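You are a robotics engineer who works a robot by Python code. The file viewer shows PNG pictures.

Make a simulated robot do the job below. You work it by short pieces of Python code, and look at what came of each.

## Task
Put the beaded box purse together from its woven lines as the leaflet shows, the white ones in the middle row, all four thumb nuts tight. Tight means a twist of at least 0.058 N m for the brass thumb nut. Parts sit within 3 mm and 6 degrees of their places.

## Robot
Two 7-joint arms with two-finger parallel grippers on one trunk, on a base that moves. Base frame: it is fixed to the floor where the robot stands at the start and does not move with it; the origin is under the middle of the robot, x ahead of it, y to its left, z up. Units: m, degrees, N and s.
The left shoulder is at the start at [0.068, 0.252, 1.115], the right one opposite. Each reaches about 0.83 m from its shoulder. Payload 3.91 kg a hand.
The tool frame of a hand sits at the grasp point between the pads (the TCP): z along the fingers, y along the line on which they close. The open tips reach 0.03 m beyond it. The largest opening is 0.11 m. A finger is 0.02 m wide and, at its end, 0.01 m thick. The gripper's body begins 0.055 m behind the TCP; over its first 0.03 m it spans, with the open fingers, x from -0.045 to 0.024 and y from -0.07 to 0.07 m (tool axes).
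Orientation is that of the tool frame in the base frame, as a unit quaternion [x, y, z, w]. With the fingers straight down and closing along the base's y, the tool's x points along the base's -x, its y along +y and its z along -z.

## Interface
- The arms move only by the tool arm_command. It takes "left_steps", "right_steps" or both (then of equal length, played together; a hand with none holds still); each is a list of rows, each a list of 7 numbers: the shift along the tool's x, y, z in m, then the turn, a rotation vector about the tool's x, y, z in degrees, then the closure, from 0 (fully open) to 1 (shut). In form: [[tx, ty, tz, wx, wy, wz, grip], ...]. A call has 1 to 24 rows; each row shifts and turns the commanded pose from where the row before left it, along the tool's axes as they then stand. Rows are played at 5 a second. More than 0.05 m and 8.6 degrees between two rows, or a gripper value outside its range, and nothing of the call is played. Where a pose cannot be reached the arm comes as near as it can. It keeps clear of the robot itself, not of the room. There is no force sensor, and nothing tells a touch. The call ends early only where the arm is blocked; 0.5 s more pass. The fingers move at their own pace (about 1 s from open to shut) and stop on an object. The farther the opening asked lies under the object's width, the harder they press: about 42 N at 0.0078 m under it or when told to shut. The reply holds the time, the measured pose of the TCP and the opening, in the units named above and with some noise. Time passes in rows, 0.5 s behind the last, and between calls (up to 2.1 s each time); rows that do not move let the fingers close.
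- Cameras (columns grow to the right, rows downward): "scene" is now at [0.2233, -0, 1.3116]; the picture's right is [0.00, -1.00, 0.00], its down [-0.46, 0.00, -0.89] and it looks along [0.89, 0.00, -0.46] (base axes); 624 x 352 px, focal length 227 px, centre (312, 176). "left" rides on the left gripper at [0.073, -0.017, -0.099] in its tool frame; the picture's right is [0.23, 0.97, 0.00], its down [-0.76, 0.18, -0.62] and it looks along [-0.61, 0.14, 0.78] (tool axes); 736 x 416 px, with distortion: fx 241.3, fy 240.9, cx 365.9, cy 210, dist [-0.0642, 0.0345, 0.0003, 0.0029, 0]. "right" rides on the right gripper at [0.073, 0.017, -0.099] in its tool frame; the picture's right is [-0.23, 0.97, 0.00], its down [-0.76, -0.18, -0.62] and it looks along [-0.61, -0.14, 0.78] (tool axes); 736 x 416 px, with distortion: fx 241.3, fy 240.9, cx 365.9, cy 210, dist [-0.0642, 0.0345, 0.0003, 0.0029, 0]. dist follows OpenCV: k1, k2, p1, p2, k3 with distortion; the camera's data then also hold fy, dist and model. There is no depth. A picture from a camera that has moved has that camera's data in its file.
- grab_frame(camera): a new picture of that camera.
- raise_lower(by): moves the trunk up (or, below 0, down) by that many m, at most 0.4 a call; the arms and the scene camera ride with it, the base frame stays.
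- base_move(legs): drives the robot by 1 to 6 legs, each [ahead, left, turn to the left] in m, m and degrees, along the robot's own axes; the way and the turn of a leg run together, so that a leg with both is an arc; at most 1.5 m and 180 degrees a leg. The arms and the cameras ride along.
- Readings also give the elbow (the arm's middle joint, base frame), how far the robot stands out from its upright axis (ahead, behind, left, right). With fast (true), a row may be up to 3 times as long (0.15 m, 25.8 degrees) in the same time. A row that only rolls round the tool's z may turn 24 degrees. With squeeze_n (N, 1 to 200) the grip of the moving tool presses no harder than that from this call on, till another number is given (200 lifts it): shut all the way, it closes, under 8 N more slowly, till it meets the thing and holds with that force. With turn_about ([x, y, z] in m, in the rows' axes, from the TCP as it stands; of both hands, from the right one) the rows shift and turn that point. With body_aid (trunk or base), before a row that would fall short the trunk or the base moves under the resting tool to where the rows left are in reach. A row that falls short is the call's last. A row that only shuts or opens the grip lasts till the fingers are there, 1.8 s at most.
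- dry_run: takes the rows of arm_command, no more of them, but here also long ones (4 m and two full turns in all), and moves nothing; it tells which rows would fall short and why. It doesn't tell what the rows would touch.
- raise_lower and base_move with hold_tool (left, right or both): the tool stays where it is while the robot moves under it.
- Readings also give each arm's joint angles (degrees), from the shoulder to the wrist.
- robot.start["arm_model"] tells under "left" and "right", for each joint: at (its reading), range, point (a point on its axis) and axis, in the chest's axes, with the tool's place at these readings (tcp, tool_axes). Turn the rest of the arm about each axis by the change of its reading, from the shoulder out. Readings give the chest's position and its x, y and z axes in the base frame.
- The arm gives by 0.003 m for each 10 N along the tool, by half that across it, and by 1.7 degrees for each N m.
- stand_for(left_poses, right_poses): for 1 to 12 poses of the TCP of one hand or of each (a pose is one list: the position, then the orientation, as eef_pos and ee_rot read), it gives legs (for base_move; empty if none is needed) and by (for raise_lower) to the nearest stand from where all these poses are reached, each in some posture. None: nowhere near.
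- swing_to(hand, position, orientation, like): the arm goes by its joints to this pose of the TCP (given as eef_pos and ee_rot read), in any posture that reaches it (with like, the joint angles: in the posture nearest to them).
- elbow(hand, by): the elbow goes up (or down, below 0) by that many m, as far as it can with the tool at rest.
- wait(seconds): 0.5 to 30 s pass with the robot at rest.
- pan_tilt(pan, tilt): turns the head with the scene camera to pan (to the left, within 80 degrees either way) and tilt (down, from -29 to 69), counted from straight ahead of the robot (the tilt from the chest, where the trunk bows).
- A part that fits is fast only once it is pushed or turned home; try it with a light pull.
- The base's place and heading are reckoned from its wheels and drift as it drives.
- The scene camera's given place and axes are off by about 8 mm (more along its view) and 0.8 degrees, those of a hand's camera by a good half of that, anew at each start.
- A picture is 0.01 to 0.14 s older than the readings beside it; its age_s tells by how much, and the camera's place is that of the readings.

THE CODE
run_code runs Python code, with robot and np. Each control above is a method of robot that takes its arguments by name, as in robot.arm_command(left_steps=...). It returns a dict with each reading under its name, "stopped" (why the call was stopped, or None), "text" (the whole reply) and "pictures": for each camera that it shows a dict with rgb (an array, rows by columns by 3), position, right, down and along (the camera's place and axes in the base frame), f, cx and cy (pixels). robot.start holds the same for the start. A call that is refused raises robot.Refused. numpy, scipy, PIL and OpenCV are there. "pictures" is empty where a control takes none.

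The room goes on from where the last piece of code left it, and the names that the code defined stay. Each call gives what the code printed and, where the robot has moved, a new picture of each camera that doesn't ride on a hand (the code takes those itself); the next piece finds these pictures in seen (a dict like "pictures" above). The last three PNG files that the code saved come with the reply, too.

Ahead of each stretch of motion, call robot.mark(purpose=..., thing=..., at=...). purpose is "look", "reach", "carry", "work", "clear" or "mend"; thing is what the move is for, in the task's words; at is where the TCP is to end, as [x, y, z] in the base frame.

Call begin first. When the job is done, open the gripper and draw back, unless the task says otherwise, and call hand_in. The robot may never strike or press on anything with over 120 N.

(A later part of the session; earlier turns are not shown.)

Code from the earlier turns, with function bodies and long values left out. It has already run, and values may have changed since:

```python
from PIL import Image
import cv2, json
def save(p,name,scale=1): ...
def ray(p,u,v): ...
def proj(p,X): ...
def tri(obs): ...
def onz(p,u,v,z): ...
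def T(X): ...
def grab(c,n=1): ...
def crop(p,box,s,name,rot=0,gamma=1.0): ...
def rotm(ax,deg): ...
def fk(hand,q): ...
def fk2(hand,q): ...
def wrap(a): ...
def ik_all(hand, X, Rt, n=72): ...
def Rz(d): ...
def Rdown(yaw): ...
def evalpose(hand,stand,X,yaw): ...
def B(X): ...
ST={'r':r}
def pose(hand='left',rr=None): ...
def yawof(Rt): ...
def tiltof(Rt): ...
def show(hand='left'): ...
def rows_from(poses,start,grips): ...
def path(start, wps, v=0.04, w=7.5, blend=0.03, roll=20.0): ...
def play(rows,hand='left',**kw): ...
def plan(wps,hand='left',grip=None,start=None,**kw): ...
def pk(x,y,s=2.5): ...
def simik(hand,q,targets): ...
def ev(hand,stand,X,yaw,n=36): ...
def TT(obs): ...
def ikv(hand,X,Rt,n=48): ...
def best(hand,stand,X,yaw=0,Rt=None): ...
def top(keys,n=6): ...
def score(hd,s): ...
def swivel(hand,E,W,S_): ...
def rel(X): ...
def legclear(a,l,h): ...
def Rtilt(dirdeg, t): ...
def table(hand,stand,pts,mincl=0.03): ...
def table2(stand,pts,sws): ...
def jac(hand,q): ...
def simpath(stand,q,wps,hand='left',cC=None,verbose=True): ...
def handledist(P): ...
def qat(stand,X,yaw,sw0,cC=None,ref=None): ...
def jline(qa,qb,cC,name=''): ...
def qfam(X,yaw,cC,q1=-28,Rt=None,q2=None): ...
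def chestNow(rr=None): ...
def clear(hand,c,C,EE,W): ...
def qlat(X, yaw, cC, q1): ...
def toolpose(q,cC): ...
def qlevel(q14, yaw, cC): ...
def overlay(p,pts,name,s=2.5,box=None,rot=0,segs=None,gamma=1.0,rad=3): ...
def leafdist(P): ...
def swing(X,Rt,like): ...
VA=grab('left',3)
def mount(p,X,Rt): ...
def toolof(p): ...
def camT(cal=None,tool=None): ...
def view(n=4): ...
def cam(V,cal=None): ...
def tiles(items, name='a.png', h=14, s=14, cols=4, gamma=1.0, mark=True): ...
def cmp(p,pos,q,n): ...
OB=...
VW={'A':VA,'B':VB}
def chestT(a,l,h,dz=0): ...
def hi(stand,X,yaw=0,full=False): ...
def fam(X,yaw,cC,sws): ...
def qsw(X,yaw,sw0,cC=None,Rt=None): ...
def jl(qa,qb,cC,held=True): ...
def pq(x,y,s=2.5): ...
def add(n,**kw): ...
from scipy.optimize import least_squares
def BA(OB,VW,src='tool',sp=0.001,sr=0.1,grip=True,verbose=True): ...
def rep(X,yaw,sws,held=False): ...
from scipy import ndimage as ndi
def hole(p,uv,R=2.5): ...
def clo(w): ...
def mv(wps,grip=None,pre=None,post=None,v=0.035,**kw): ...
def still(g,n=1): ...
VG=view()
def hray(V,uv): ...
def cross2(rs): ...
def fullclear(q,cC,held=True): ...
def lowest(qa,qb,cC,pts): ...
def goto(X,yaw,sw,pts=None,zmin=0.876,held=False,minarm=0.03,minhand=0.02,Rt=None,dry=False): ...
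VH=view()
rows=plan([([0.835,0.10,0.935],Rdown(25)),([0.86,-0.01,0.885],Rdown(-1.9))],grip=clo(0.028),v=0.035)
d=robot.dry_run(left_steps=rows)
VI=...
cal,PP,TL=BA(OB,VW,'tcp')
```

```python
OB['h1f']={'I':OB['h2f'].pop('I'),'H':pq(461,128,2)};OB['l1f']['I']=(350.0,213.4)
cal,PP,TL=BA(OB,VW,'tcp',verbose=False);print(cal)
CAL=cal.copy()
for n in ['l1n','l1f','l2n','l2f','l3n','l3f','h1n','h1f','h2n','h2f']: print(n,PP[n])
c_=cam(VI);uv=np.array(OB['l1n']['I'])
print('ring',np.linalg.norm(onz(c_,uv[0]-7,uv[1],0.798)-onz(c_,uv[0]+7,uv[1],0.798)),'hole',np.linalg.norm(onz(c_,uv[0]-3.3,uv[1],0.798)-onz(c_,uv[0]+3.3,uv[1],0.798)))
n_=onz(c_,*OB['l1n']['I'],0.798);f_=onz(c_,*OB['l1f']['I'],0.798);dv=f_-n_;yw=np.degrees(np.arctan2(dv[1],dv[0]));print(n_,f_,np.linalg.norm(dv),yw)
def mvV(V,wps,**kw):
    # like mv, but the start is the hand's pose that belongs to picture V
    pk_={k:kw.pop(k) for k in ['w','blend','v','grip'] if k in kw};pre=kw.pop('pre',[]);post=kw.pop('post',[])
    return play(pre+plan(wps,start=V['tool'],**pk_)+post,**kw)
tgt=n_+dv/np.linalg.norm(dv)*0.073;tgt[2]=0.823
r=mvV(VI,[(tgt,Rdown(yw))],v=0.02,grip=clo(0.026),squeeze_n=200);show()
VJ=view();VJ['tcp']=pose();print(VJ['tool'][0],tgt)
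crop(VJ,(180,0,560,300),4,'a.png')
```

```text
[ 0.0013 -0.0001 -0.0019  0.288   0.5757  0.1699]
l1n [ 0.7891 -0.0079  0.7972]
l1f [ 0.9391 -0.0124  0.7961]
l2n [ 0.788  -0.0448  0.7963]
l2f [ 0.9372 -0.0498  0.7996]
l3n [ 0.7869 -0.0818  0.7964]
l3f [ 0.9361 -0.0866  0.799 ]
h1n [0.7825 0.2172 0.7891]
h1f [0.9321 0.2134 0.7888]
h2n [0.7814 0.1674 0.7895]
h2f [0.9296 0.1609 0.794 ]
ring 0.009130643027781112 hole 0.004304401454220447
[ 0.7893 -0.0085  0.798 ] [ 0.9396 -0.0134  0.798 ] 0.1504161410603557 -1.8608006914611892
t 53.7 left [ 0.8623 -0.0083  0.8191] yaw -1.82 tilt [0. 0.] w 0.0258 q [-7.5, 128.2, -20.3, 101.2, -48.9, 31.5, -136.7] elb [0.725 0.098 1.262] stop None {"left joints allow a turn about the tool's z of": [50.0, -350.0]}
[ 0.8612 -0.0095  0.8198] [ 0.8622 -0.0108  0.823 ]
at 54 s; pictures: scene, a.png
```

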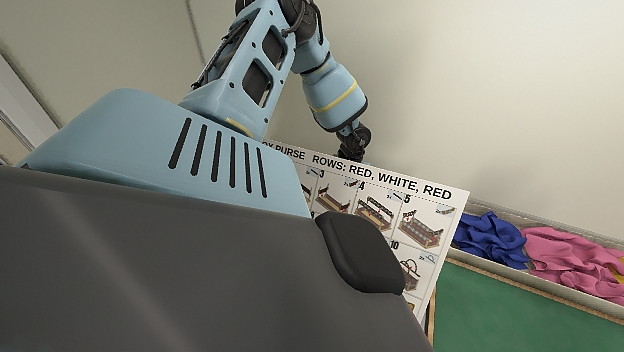

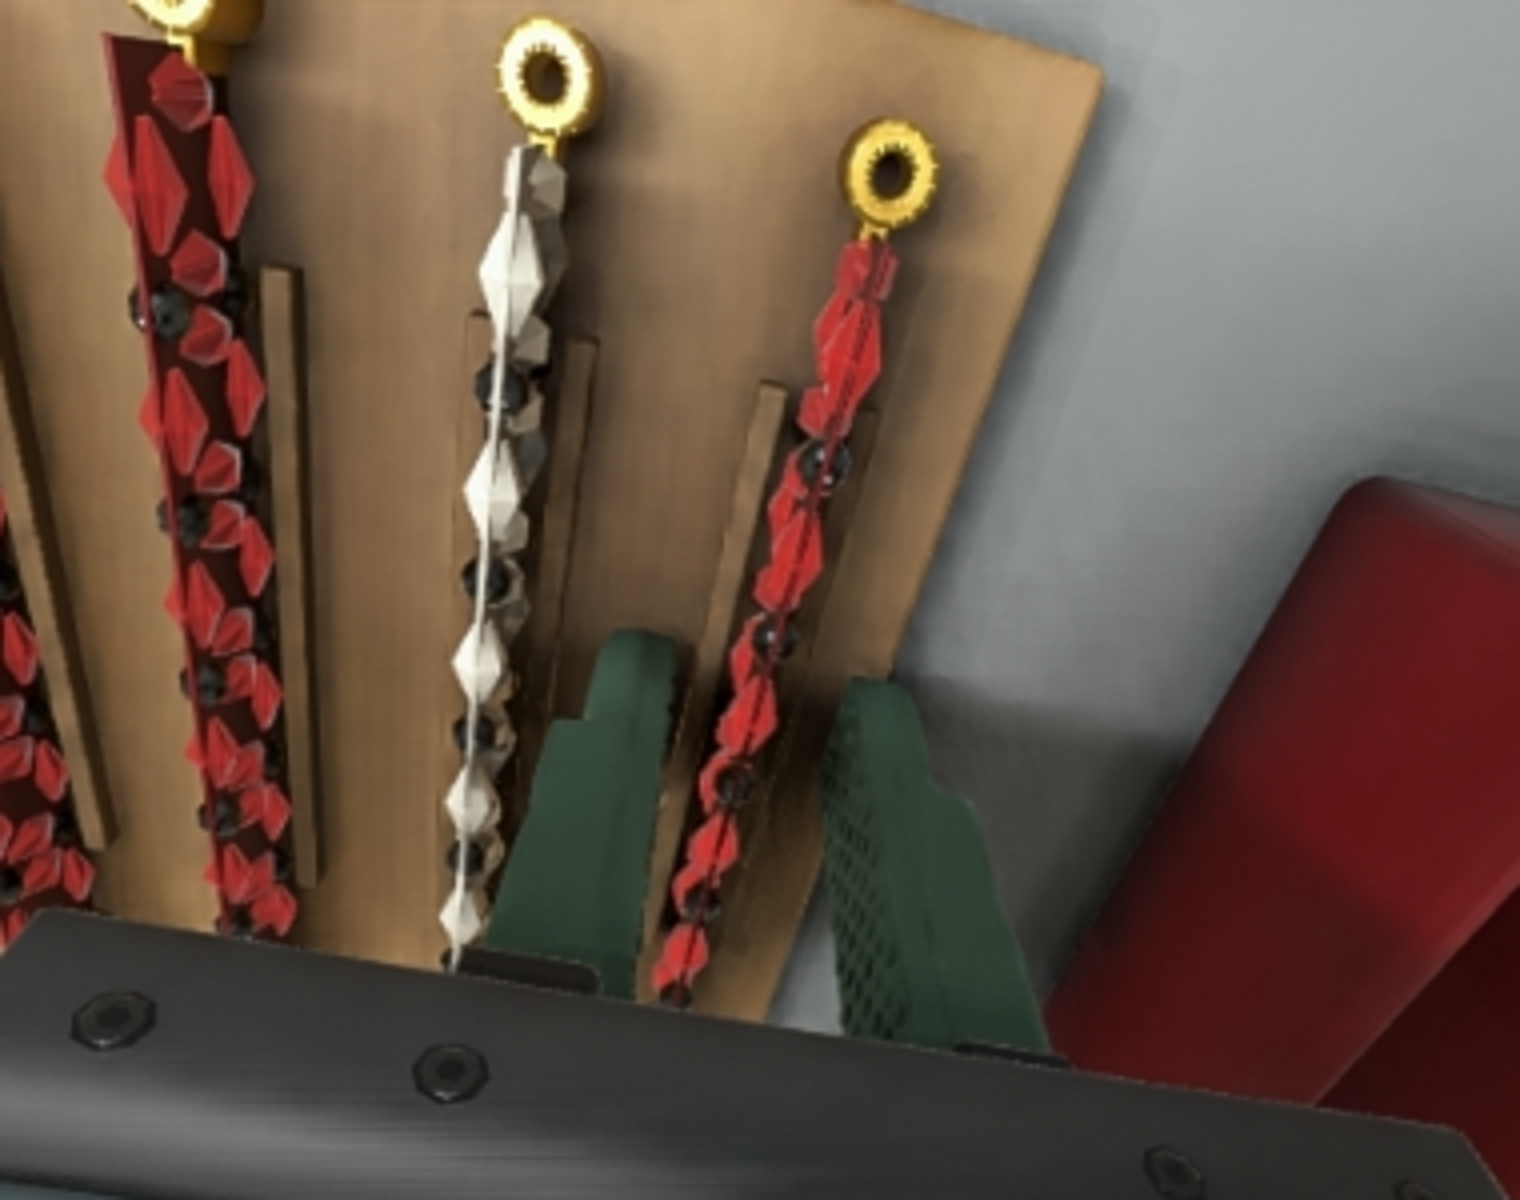

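```python
VK=view();print('I',VI['tool'][0],VI['tcp'][0],'J',VJ['tool'][0],VJ['tcp'][0],'K',VK['tool'][0])
pj=lambda x,y:(180+x/4-0.5,y/4-0.5)
print('rib top l3',tri([(cam(VJ),*pj(277,267)),(cam(VI),*pq(726,139))]))
print('rib top l1',tri([(cam(VJ),*pj(774,381)),(cam(VI),*pq(938,189))]))
print('line top l3',tri([(cam(VJ),*pj(104,33)),(cam(VI),*pq(683,44))]))
print('tray',tri([(cam(VJ),*pj(1104,70)),(cam(VI),*pq(1076,56))]))
print('eye',tri([(cam(VJ),*hole(VJ,pj(891,172),6)),(cam(VI),*OB['l1n']['I'])]))
def intool(uv,z): return onz(camT(),*uv,z)
for V in [VJ,VK]:
    uv=hole(V,pj(891,172),6);print(uv,intool(uv,V['tool'][0][2]-0.7972))
```

```text
I [ 0.8614 -0.0122  0.8872] [ 0.8627 -0.0115  0.8852] J [ 0.8612 -0.0095  0.8198] [ 0.8623 -0.0083  0.8191] K [ 0.8612 -0.0095  0.8198]
rib top l3 (array([ 0.8127, -0.0784,  0.787 ]), [np.float64(0.0003550883924517045), np.float64(0.0003550883924516508)])
rib top l1 (array([ 0.8149, -0.0154,  0.7818]), [np.float64(1.3736145310259456e-05), np.float64(1.3736145310268586e-05)])
line top l3 (array([ 0.7924, -0.0828,  0.81  ]), [np.float64(0.00017200633999807716), np.float64(0.0001720063399981737)])
tray (array([0.7752, 0.0139, 0.7834]), [np.float64(0.0002877006365474381), np.float64(0.0002877006365475569)])
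eye (array([ 0.7892, -0.0067,  0.7807]), [np.float64(0.000278378873701349), np.float64(0.0002783788737013125)])
(np.float64(402.209448190001), np.float64(42.44448485789203)) [ 0.0725 -0.0013  0.0226]
(np.float64(402.20634603659255), np.float64(42.430568986464536)) [ 0.0725 -0.0013  0.0226]
at 54 s; pictures: none, as the robot has not moved
```

```python
def eyeuv(V,uv0,R=6): return np.array(hole(V,uv0,R))
r=play([[0,-0.0013,-0.0035,0,0,0,clo(0.026)]]);
def rd(tag):
    V=view(2);V['tcp']=pose();uv=eyeuv(V,(402,42));print(tag,ST['r']['time'],'tcp',V['tcp'][0],'cam',V['tool'][0],'yaw %.2f %.2f'%(yawof(V['tcp'][1]),yawof(V['tool'][1])),'eye',uv.round(2),ST['r']['chest position'],V['age_s']);return V
V=rd('moved')
for i in range(2):
    ST['r']=robot.wait(seconds=0.5);V=rd('wait')
print(intool(eyeuv(V,(402,42)),V['tcp'][0][2]-0.797))
```

```text
moved 54.2 tcp [ 0.8612 -0.0101  0.824 ] cam [ 0.8621 -0.0116  0.8251] yaw -1.71 -1.71 eye [405.49  43.59] [0.147, -0.1893, 1.1259] 0.052
wait 54.7 tcp [ 0.8613 -0.0101  0.8239] cam [ 0.8621 -0.0117  0.825 ] yaw -1.71 -1.73 eye [405.71  43.93] [0.1471, -0.1894, 1.1258] 0.026
wait 55.2 tcp [ 0.8613 -0.0101  0.8238] cam [ 0.8622 -0.0115  0.8249] yaw -1.71 -1.73 eye [405.7   43.77] [0.1471, -0.1894, 1.1258] 0.034
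[0.0724 0.0009 0.0268]
at 55 s; pictures: scene
```

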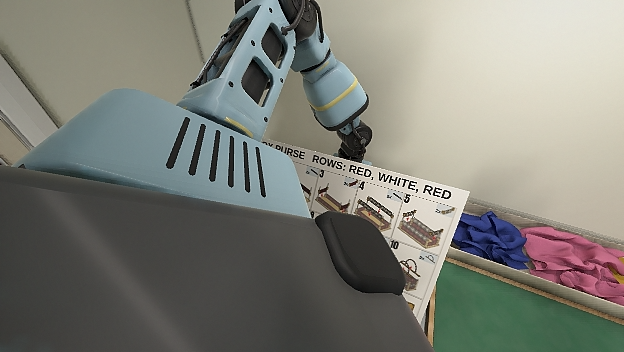

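```python
r=play(still(1.0),squeeze_n=20);show()
Vg=view();print(eyeuv(Vg,(404,43)))
robot.mark(purpose="carry",thing="first red long line, onto the back posts",at=list(B([0.652,0.351,0.823])))
X,Rt=pose()
r=mv([(X+[0,0,0.03],Rt),(X+[-0.012,0.012,0.105],Rt)],v=0.03,blend=0.015);show()
Vh=view();print(eyeuv(Vh,(404,43)))
crop(Vh,(180,0,560,300),4,'a.png')
```

```text
t 56.6 left [ 0.8613 -0.0101  0.8237] yaw -2.07 tilt [0. 0.] w 0.0055 q [-6.8, 128.5, -20.3, 101.4, -48.9, 31.9, -136.9] elb [0.72  0.102 1.266] stop None {"left joints allow a turn about the tool's z of": [50.0, -350.0]}
[405.4823  43.9342]
t 58.2 left [0.8503 0.0024 0.9297] yaw -2.07 tilt [0. 0.] w 0.0063 q [16.5, 132.9, -29.5, 107.7, -47.8, 44.7, -138.6] elb [0.666 0.142 1.322] stop None {"left joints allow a turn about the tool's z of": [50.0, -330.0]}
[407.6231  45.0638]
at 58 s; pictures: scene, a.png
```

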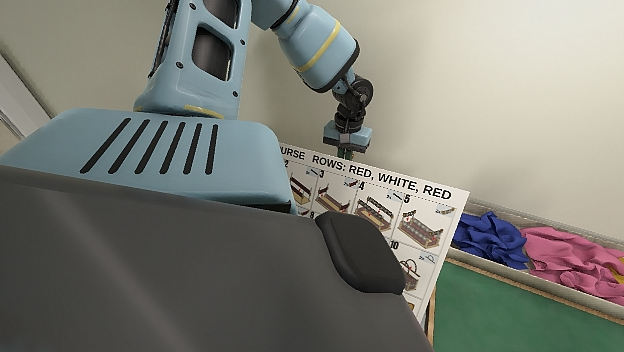

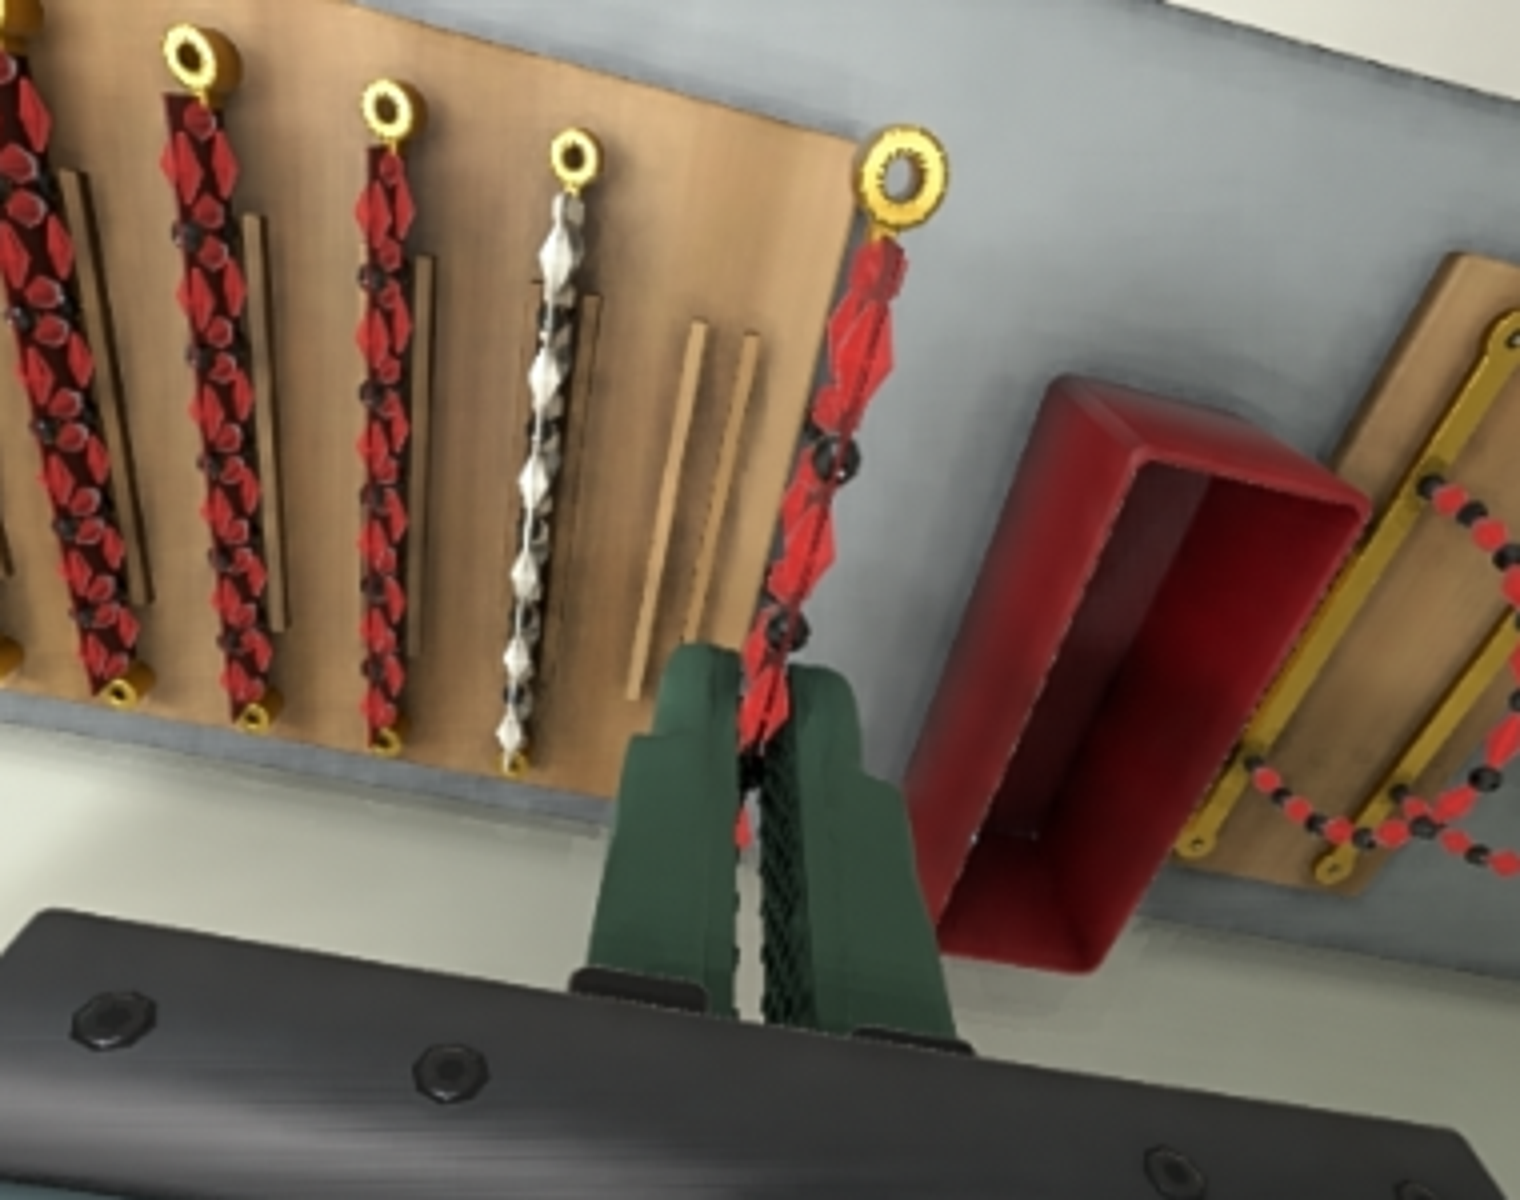

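```python
def rect(p,c,z,x0,x1,y0,y1,res=0.0001):
    # top view on the plane z: columns = x, rows = y (of the frame that camera c is given in)
    xs=np.arange(x0,x1+1e-9,res);ys=np.arange(y0,y1+1e-9,res);XX,YY=np.meshgrid(xs,ys)
    uv=proj(c,np.stack([XX.ravel(),YY.ravel(),np.full(XX.size,z)],1)).astype(np.float32).reshape(len(ys),len(xs),2)
    return cv2.remap(p['rgb'],uv[...,0],uv[...,1],cv2.INTER_CUBIC,borderMode=cv2.BORDER_REPLICATE),xs,ys
def ring(p,c,z,xy,ro=0.0048,ri=0.00225,S=0.003,dbg=None):
    im,xs,ys=rect(p,c,z,xy[0]-0.01,xy[0]+0.01,xy[1]-0.01,xy[1]+0.01)
    f=im.astype(np.float32);g=np.clip(np.minimum(f[...,0],f[...,1]*1.25)*1.0-0.6*f[...,2],0,None)
    gy,gx=np.gradient(cv2.GaussianBlur(g,(0,0),2))
    th_=np.linspace(0,2*np.pi,72,endpoint=False);cs,sn=np.cos(th_),np.sin(th_)
    def sc(cx,cy,ro,ri):
        o=0
        for r_,sg in [(ro,-1),(ri,1)]:
            px=(cx+r_*cs-xs[0])/1e-4;py=(cy+r_*sn-ys[0])/1e-4
            d=sg*(ndi.map_coordinates(gx,[py,px],order=1)*cs+ndi.map_coordinates(gy,[py,px],order=1)*sn);o+=np.mean(np.sign(d)*np.sqrt(np.abs(d)))
        return o
    gs=np.arange(-S,S+1e-9,0.0004);b=max((sc(xy[0]+a,xy[1]+b_,ro,ri),xy[0]+a,xy[1]+b_) for a in gs for b_ in gs)
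    from scipy.optimize import minimize
    s=minimize(lambda x:-sc(*(x*1e-3)),np.array([b[1],b[2],ro,ri])*1e3,method='Nelder-Mead',options=dict(xatol=0.005,initial_simplex=np.array([b[1],b[2],ro,ri])*1e3+np.vstack([np.zeros(4),np.eye(4)*0.15])))
    x=s.x*1e-3
    if dbg is not None:
        im=cv2.resize(im,None,fx=2,fy=2,interpolation=cv2.INTER_CUBIC)
        for r_ in x[2:]: cv2.circle(im,(int(((x[0]-xs[0])/1e-4*2+.5)*16),int(((x[1]-ys[0])/1e-4*2+.5)*16)),int(r_/1e-4*2*16),(0,255,0),1,cv2.LINE_AA,4)
        dbg.append(im)
    return x
dbg=[]
for V in [V,Vg,Vh]: print(ring(V,camT(),0.0268,(0.0724,0.0005),dbg=dbg)*1000)
Image.fromarray(np.hstack(dbg)).save('a.png')
def topview(V,z,name,x0=0.0,x1=0.085):
    im,xs,ys=rect(V,camT(),z,x0,x1,-0.008,0.008,0.00005)
    for y in [-0.005,0,0.005]:
        k=int(round((y-ys[0])/0.00005))
        im[k,::6]=(0,255,0);im[k,1::6]=(0,255,0)
    for x in np.arange(np.ceil(x0*100)/100,x1,0.01): k=int(round((x-xs[0])/0.00005));im[:12,k]=(0,255,255);cv2.putText(im,'%d'%round(x*1000),(k+3,22),0,0.5,(0,255,255),1)
    return im
Image.fromarray(np.vstack([topview(Vg,0.0138,''),topview(Vh,0.0138,'')])).save('b.png')
```

```text
[72.1934  0.9716  4.4746  2.2657]
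[72.1409  0.8885  4.5146  2.2454]
[72.2385  0.6985  4.4574  2.5374]
at 58 s; pictures: a.png, b.png
```

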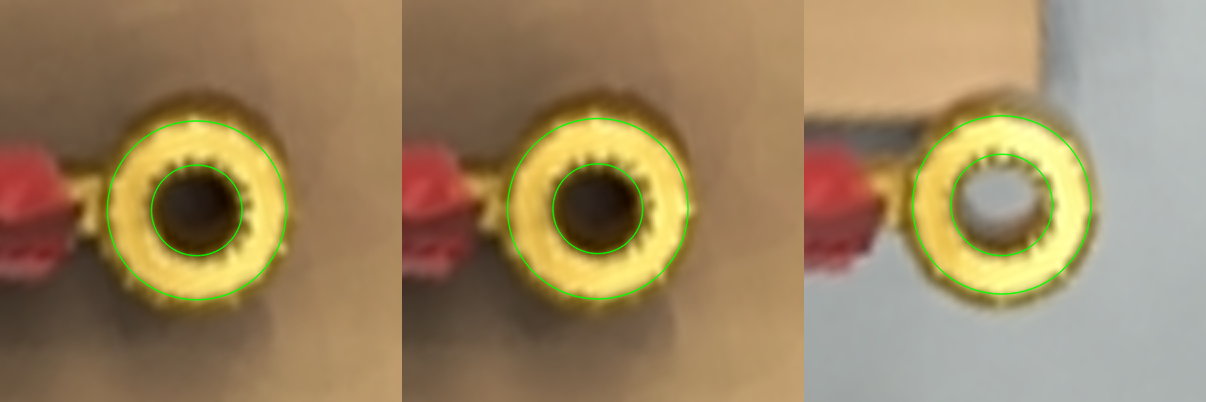

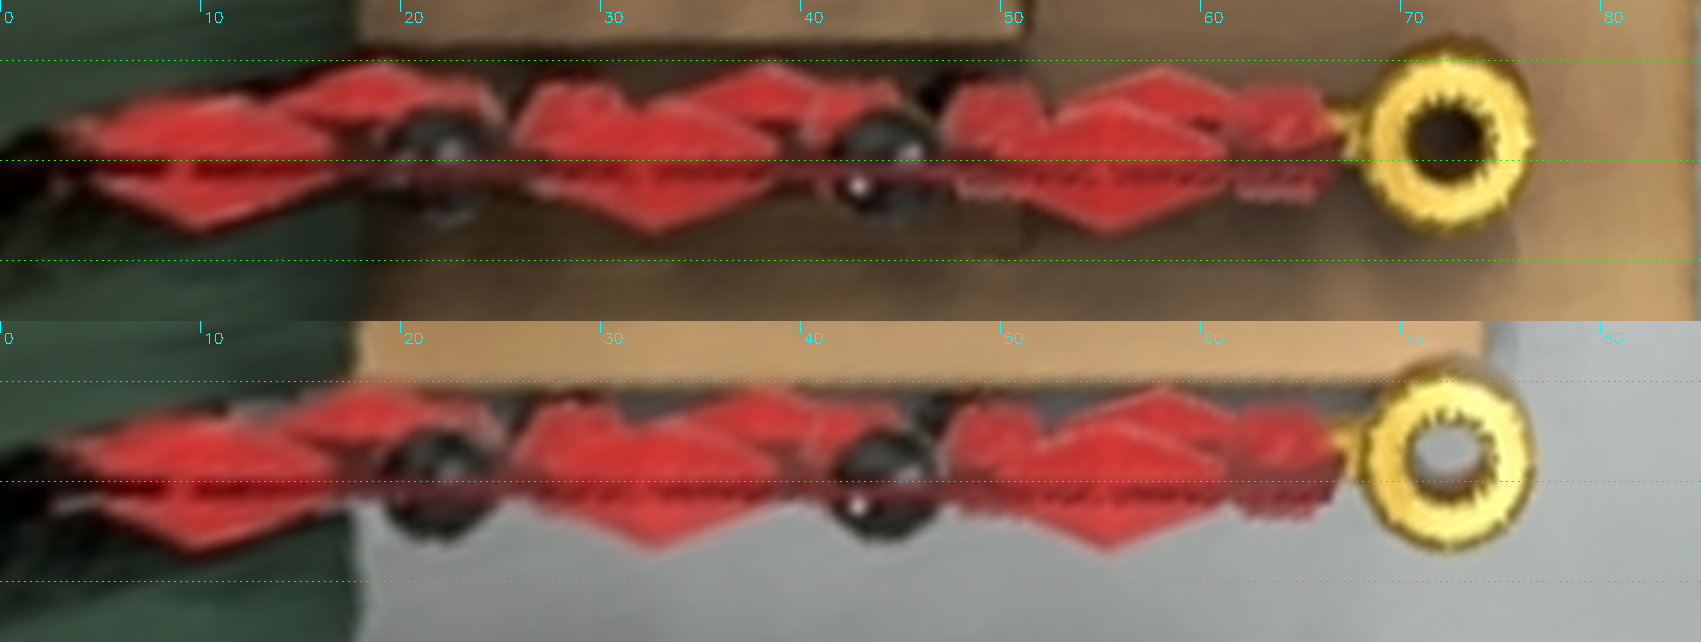

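```python
PM={}
for n,(sa,sl) in {'BL':(1,1),'BR':(1,-1),'FL':(-1,1),'FR':(-1,-1)}.items():
    PM['p'+n]=np.array([sa*0.032,sl*0.075,0.0835]);PM['f'+n]=np.array([sa*0.032,sl*0.075,0.0]);PM['c'+n]=np.array([sa*0.0385,sl*0.0813,0.0])
def pw(pl,n): return Rz(pl[3])@(PM[n] if isinstance(n,str) else np.array(n,float))+pl[:3]
def fitplate(obs,pl0,sz=0.001,syaw=5.,sxy=0.02,verbose=True):
    # obs: list of (camera, name, uv)
    def f(x): return np.concatenate([(proj(c,pw(x,n))[0]-uv)/0.35 for c,n,uv in obs]+[(x-pl0)/[sxy,sxy,sz,syaw]])
    s=least_squares(f,pl0,x_scale=[1e-3,1e-3,1e-3,0.5],loss='soft_l1',f_scale=2)
    if verbose: print('plate',s.x,'sd',(np.sqrt(np.diag(np.linalg.inv(s.jac.T@s.jac)))*[1e3,1e3,1e3,1]).round(2),{n:(f(s.x)[2*i:2*i+2]*0.35).round(1).tolist() for i,(c,n,uv) in enumerate(obs)})
    return s.x
pl=fitplate([(camT(CAL,TL[k]),n,uv) for n in PM if n in OB for k,uv in OB[n].items()],np.array([0.6275,0.309,0.784,-2.2]),verbose=False);print('before the slide',pl)
PL=pl+[-0.0077,0.0437,0,0]
cH=camT(CAL,TL['H'])
tiles([(VH,proj(cH,pw(PL,n))[0],n+'H') for n in ['pBR','pFR','pBL','pFL','fBR','fFR','cBR','cFR']]+[(VG,proj(cam(VG),pw(PL,n))[0],n+'G') for n in ['pBL','pFL','fBL','fFL','fBR','fFR','cBR','cFR']],h=8,s=13,cols=8)
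```

```text
before the slide [ 0.6279  0.309   0.7838 -2.1726]
at 58 s; pictures: a.png
```

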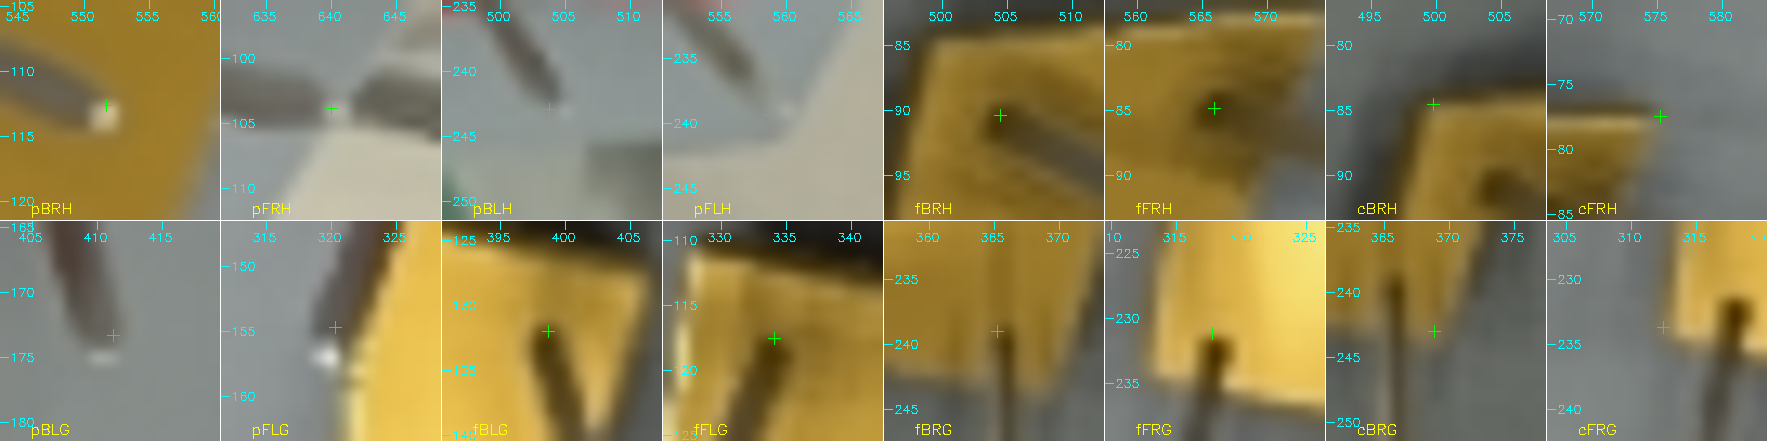

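```python
oH={'pBR':(551.3,113.4),'pFR':(640.3,103.9),'pBL':(504.8,242.8),'pFL':(559.4,238.7),'fBR':(504.4,91.0),'fFR':(565.8,85.0),'cBR':(499.2,84.5),'cFR':(575.0,77.3)}
oG={'pBL':(410.4,174.4),'pFL':(319.8,156.4),'fBL':(398.3,133.1),'fFL':(333.8,118.6),'fBR':(365.8,239.6),'fFR':(318.1,232.5),'cBR':(369.0,244.0),'cFR':(313.1,234.6)}
pH=fitplate([(cH,n,uv) for n,uv in oH.items()],PL);pG=fitplate([(cam(VG),n,uv) for n,uv in oG.items()],PL)
PL=(pH+pG)/2;PL[2]=0.784
def target(pl,post_near,post_far,eye,z):
    # tool pose that puts the held part's near eye (tool x,y) on post_near, with tool -x toward post_far
    a,b=pw(pl,'p'+post_near),pw(pl,'p'+post_far);d=a-b;yaw=(np.degrees(np.arctan2(d[1],d[0]))+180)%360
    Rt=Rdown(yaw);X=a-Rt@np.array([eye[0],eye[1],0]);X[2]=z;return X,yaw
EYE=np.array([0.0722,0.0006]);X,yw=target(PL,'BL','BR',EYE,0.922);print(X,yw)
rows=plan([([0.835,0.12,0.94],Rdown(28)),([0.81,0.29,0.975],Rdown(68))],v=0.038)
r=play(rows);show()
r=goto(X,yw,115,held=True,zmin=0.874);show()
VP=view();VP['tcp']=pose()
overlay(VP,[proj(cam(VP),pw(PL,n))[0] for n in PM],'a.png',box=(180,0,560,300),s=4)
```

```text
plate [ 0.6195  0.353   0.7835 -1.7344] sd [0.35 0.2  0.43 0.11] {'pBR': [0.1, -0.2], 'pFR': [-0.5, -0.2], 'pBL': [-0.2, 0.2], 'pFL': [0.3, 0.5], 'fBR': [-0.1, -0.2], 'fFR': [0.1, -0.2], 'cBR': [0.4, 0.6], 'cFR': [0.1, 0.0]}
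plate [ 0.6205  0.3516  0.7841 -1.8168] sd [0.14 0.26 0.44 0.1 ] {'pBL': [0.2, 0.1], 'pFL': [-0.0, 0.1], 'fBL': [-0.0, -0.2], 'fFL': [-0.1, 0.3], 'fBR': [-0.2, 0.1], 'fFR': [0.1, -0.5], 'cBR': [0.3, -0.3], 'cFR': [-0.2, 0.0]}
[0.6514 0.3541 0.922 ] 268.22439338903206
t 60.9 left [0.8092 0.2902 0.9752] yaw 68.22 tilt [-0.25  0.23] w 0.0063 q [42.0, 141.5, -80.6, 99.5, -27.0, 47.6, -123.6] elb [0.573 0.227 1.35 ] stop None {"left joints allow a turn about the tool's z of": [70.0, -360.0]}
swing [15, 140, -108, 117, 45, 36, -5] [  0.106   0.073   0.916   9.885 119.036] lowest 0.869 ('UNSAFE', [[0.81, 0.29, 0.97], [0.76, 0.29, 0.94], [0.72, 0.3, 0.92], [0.69, 0.32, 0.92], [0.65, 0.35, 0.92]])
Traceback (most recent call last):
  File "code70", line 13, in <module>
    r=goto(X,yw,115,held=True,zmin=0.874);show()
  File "code61", line 15, in goto
    if not ok: raise RuntimeError('unsafe swing')
               ^^^^^^^^^^^^^^^^^^^^^^^^^^^^^^^^^^
RuntimeError: unsafe swing
at 61 s; pictures: scene
```

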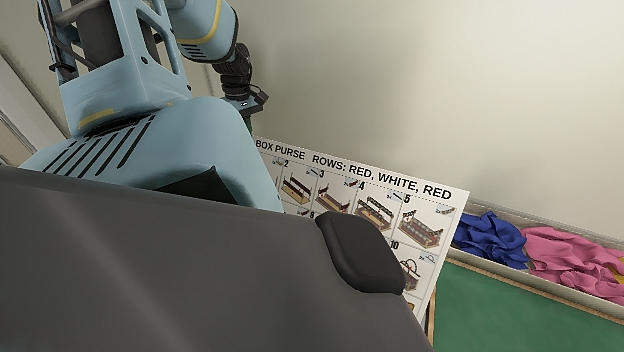

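```python
X[2]=0.934
r=goto(X,yw,115,held=True,zmin=0.876);show()
VP=view();VP['tcp']=pose()
overlay(VP,[proj(cam(VP),pw(PL,n))[0] for n in PM],'a.png',box=(180,0,560,300),s=4)
```

```text
swing [15, 141, -109, 117, 44, 38, -3] [  0.11    0.074   0.925   9.641 120.367] lowest 0.878 OK
t 64.2 left [0.6512 0.3533 0.9332] yaw -91.66 tilt [-0.16 -0.04] w 0.0063 q [15.4, 141.2, -108.7, 117.1, 42.5, 37.3, -2.4] elb [0.637 0.149 1.355] stop None {}
at 64 s; pictures: scene, a.png
```

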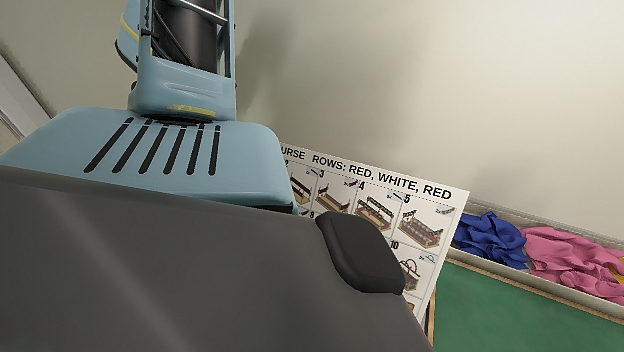

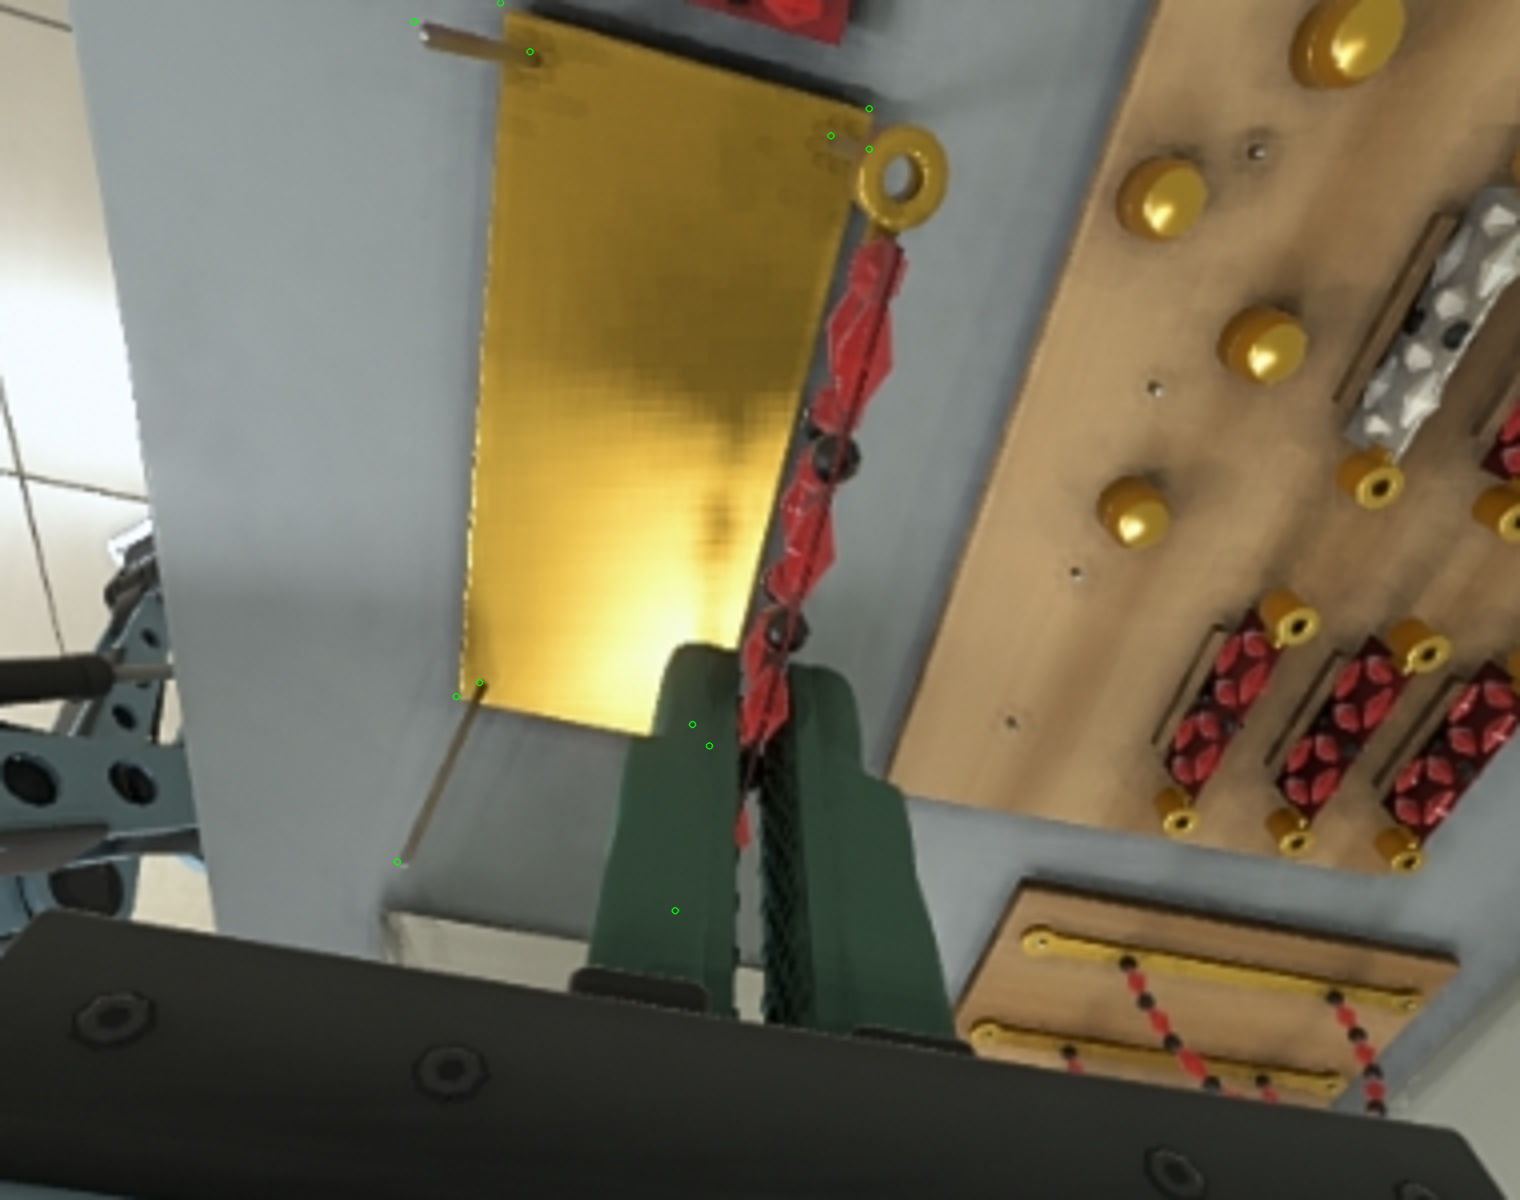

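```python
p4=lambda x,y:(180+x/4-0.5,y/4-0.5)
o={'pFL':p4(426,36),'fFL':p4(535,59),'cFL':p4(505,11),'cBL':p4(873,113),'pFR':p4(403,865),'fFR':p4(482,686),'cFR':p4(460,700)}
pl=fitplate([(cam(VP),n,uv) for n,uv in o.items()],PL)
def look(V,pl,names,name='a.png',h=9,s=12):
    tiles([(V,proj(cam(V),pw(pl,n))[0],n+' %.1f %.1f'%tuple(proj(cam(V),pw(pl,n))[0])) for n in names],name,h=h,s=s,cols=min(8,len(names)))
look(VP,pl,['pFL','fFL','cFL','cBL','fBL','pFR','fFR','cFR'])
def offs(V,pl,near,far,eye,L,zb):
    X,Rt=V['tool'];a=Rt.T@(pw(pl,'p'+near)-X);b=Rt.T@(pw(pl,'p'+far)-X)
    ea=np.array([eye[0],eye[1],zb]);eb=np.array([eye[0]-L,eye[1]+(eye[2] if len(eye)>2 else 0),zb])
    print('post - eye (tool mm): near',((a-ea)*1000).round(2),'far',((b-eb)*1000).round(2),'tilt',tiltof(Rt).round(2))
    return a-ea,b-eb
e=ring(VP,camT(),0.0268,EYE);print(e*1000)
offs(VP,pl,'BL','BR',e[:2],0.15,0.039)
```

```text
plate [ 0.6211  0.3512  0.7836 -1.7664] sd [0.14 0.12 0.34 0.1 ] {'pFL': [-0.7, -0.5], 'fFL': [0.1, 0.2], 'cFL': [0.3, 0.1], 'cBL': [-0.0, 0.8], 'pFR': [-0.0, 0.0], 'fFR': [0.4, -0.1], 'cFR': [0.1, -0.1]}
[72.0904  0.653   4.7962  2.3271]
post - eye (tool mm): near [ 0.7   0.94 27.23] far [ 0.71  0.72 27.57] tilt [-0.1  -0.13]
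at 64 s; pictures: a.png
```

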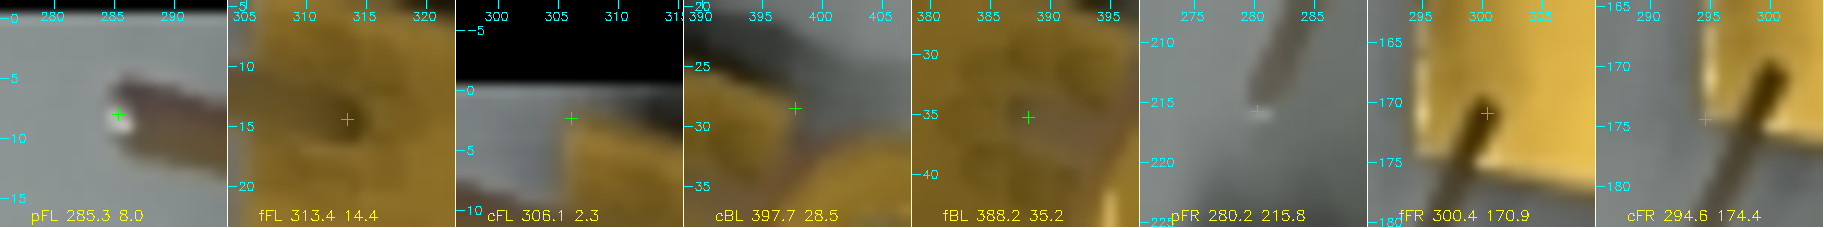

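```python
def step(V,d,dyaw=0.,grip=None,v=0.012,level=True,**kw):
    # shift by d (x,y in the tool's level frame, z straight down), turning by dyaw about the vertical
    X,Rt=V['tool'];y=yawof(Rt);R2=Rdown(y+dyaw) if level else Rz(dyaw)@Rt
    X2=X+Rt@np.array([d[0],d[1],0])+np.array([0,0,-d[2]])
    return mvV(V,[(X2,R2)],v=v,grip=grip,**kw)
r=step(VP,[0.0007,0.00083,0.0242],dyaw=-0.08,post=still(1.0));show()
VQ=view();VQ['tcp']=pose()
look(VQ,pl,['pFL','fFL','cBL','fBL','pBL','pFR','fFR','cFR'])
overlay(VQ,[proj(cam(VQ),pw(pl,n))[0] for n in PM],'b.png',box=(240,0,440,250),s=5)
```

```text
t 65.3 left [0.6522 0.3537 0.9092] yaw -91.82 tilt [-0.06 -0.1 ] w 0.0063 q [17.2, 138.1, -107.6, 116.8, 43.8, 33.7, -3.4] elb [0.638 0.164 1.344] stop None {"left joints allow a turn about the tool's z of": [220.0, -190.0]}
at 65 s; pictures: scene, a.png, b.png
```

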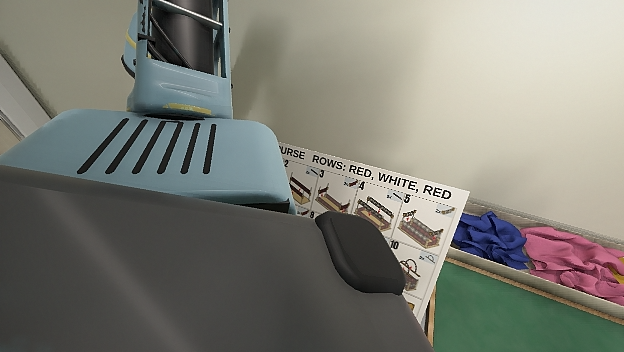

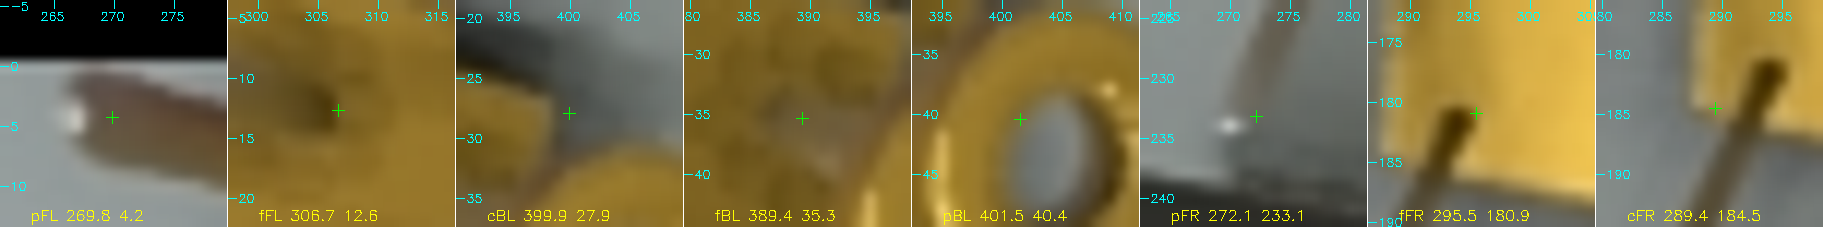

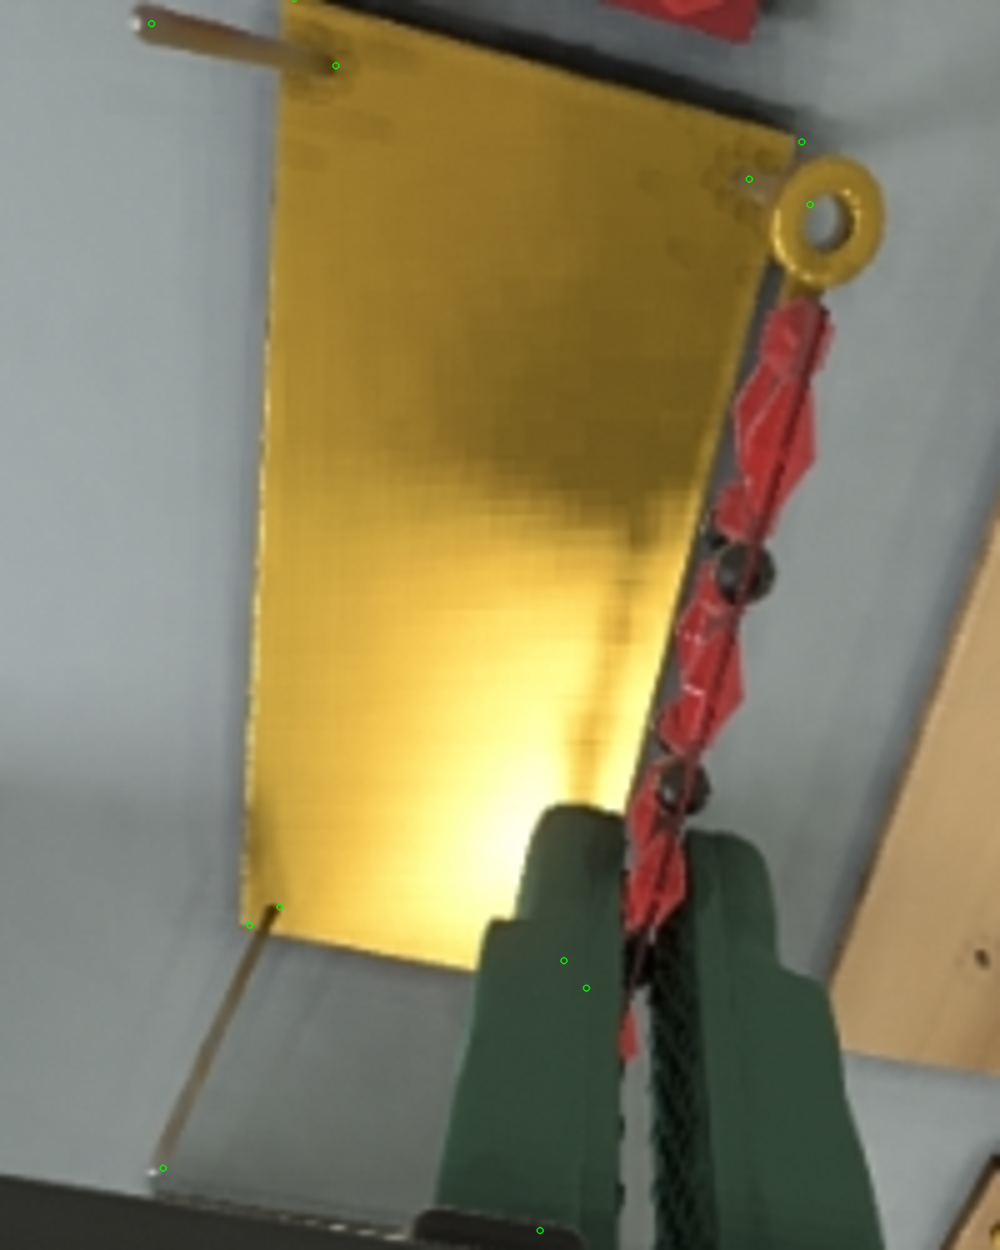

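```python
o={'pFL':(266.5,4.3),'fFL':(304.8,12.5),'cBL':(398.6,26.8),'pFR':(269.9,233.7),'fFR':(293.8,181.4),'cFR':(287.5,184.6)}
plQ=fitplate([(cam(VQ),n,uv) for n,uv in o.items()],pl)
e=ring(VQ,camT(),0.0268,EYE);print(e*1000)
offs(VQ,plQ,'BL','BR',e[:2],0.15,0.039)
for V,p_ in [(VP,pl),(VQ,plQ)]: print('cam',V['tool'][0],'tcp',V['tcp'][0],'true (plate fixed at PL)',V['tool'][0]-p_[:3]+PL[:3])
```

```text
plate [ 0.6197  0.351   0.7845 -1.881 ] sd [0.14 0.12 0.3  0.09] {'pFL': [-0.0, -0.4], 'fFL': [-0.0, -0.0], 'cBL': [-0.3, 1.2], 'pFR': [0.1, -0.0], 'fFR': [0.1, -0.2], 'cFR': [0.4, 0.2]}
[72.1017  0.6946  4.8441  2.2346]
post - eye (tool mm): near [ 0.52 -1.18  3.31] far [ 0.52 -1.24  3.81] tilt [-0.1  -0.19]
cam [0.6518 0.3526 0.9335] tcp [0.6512 0.3533 0.9332] true (plate fixed at PL) [0.6506 0.3537 0.9339]
cam [0.6524 0.3524 0.9105] tcp [0.6522 0.3537 0.9092] true (plate fixed at PL) [0.6526 0.3537 0.91  ]
at 65 s; pictures: none, as the robot has not moved
```

```python
r=play([[0.0005,-0.0012,0.0015,0,0,0,1.0]]+still(1.0,2));show()
VR=view();VR['tcp']=pose()
def track(V0,V1,uv,h=6,S=6):
    # sub-pixel template tracking of the patch around uv
    a=cv2.getRectSubPix(V0['rgb'],(2*h+1,2*h+1),tuple(map(float,uv)),patchType=cv2.CV_32F);best=None
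    def sc(d):
        b=cv2.getRectSubPix(V1['rgb'],(2*h+1,2*h+1),(float(uv[0]+d[0]),float(uv[1]+d[1])),patchType=cv2.CV_32F)
        x=(a-a.mean((0,1))).ravel();y=(b-b.mean((0,1))).ravel();return x@y/np.linalg.norm(x)/(np.linalg.norm(y)+1e-6)
    d=max(((sc((i,j)),i,j) for i in range(-S,S+1) for j in range(-S,S+1)))[1:]
    b=max(((sc((d[0]+i,d[1]+j)),d[0]+i,d[1]+j) for i in np.arange(-1,1.01,0.125) for j in np.arange(-1,1.01,0.125)))
    return (uv[0]+b[1],uv[1]+b[2]),b[0]
o2={n:track(VQ,VR,uv,h=4)[0] for n,uv in o.items() if n!='cBL'}
plR=fitplate([(cam(VR),n,uv) for n,uv in o2.items()],plQ)
offs(VR,plR,'BL','BR',e[:2],0.15,0.039)
print('cam',VR['tool'][0],'tcp',VR['tcp'][0],'true',VR['tool'][0]-plR[:3]+PL[:3])
look(VR,plR,['pFL','fFL','cBL','fBL','pBL','pFR','fFR','cFR'])
```

```text
t 66.0 left [0.6526 0.3537 0.9088] yaw -91.92 tilt [ 0.1  -0.06] w 0.0063 q [17.6, 138.0, -107.9, 116.8, 43.9, 33.4, -3.7] elb [0.638 0.17  1.343] stop None {"left joints allow a turn about the tool's z of": [220.0, -190.0]}
plate [ 0.6213  0.3516  0.7836 -1.8593] sd [0.16 0.12 0.36 0.09] {'pFL': [0.2, -0.2], 'fFL': [-0.4, 0.3], 'pFR': [-0.0, 0.3], 'fFR': [-0.1, -0.4], 'cFR': [0.1, 0.1]}
post - eye (tool mm): near [ 0.04 -0.    3.1 ] far [ 0.05 -0.04  3.42] tilt [ 0.03 -0.12]
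cam [0.6526 0.3536 0.9094] tcp [0.6526 0.3537 0.9088] true [0.6513 0.3542 0.9098]
at 66 s; pictures: scene, a.png
```

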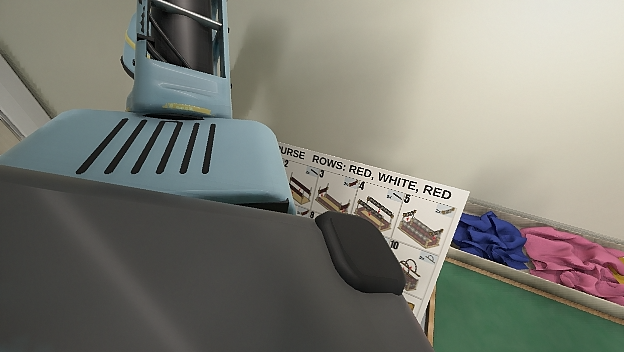

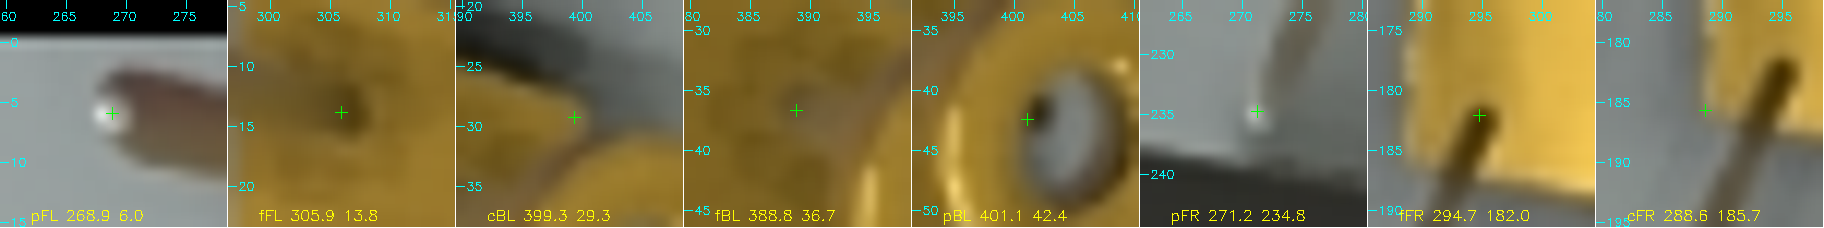

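```python
r=play([[0,0,0.003,0,0,0,1.0]]*2+[[0,0,0.004,0,0,0,1.0]]*2);show()
VS=view();VS['tcp']=pose()
e2=ring(VS,camT(),0.0268,EYE);print(e2*1000,e*1000)
overlay(VS,[proj(cam(VS),pw(plR,n))[0] for n in PM],'b.png',box=(240,0,440,250),s=5)
```

```text
t 67.3 left [0.6519 0.3545 0.8947] yaw -91.82 tilt [ 0.1  -0.06] w 0.0063 q [18.9, 136.2, -107.7, 116.5, 44.7, 31.4, -4.3] elb [0.636 0.176 1.338] stop None {"left joints allow a turn about the tool's z of": [240.0, -200.0]}
[72.0949  0.6389  4.8683  2.2114] [72.1017  0.6946  4.8441  2.2346]
at 67 s; pictures: scene, b.png
```

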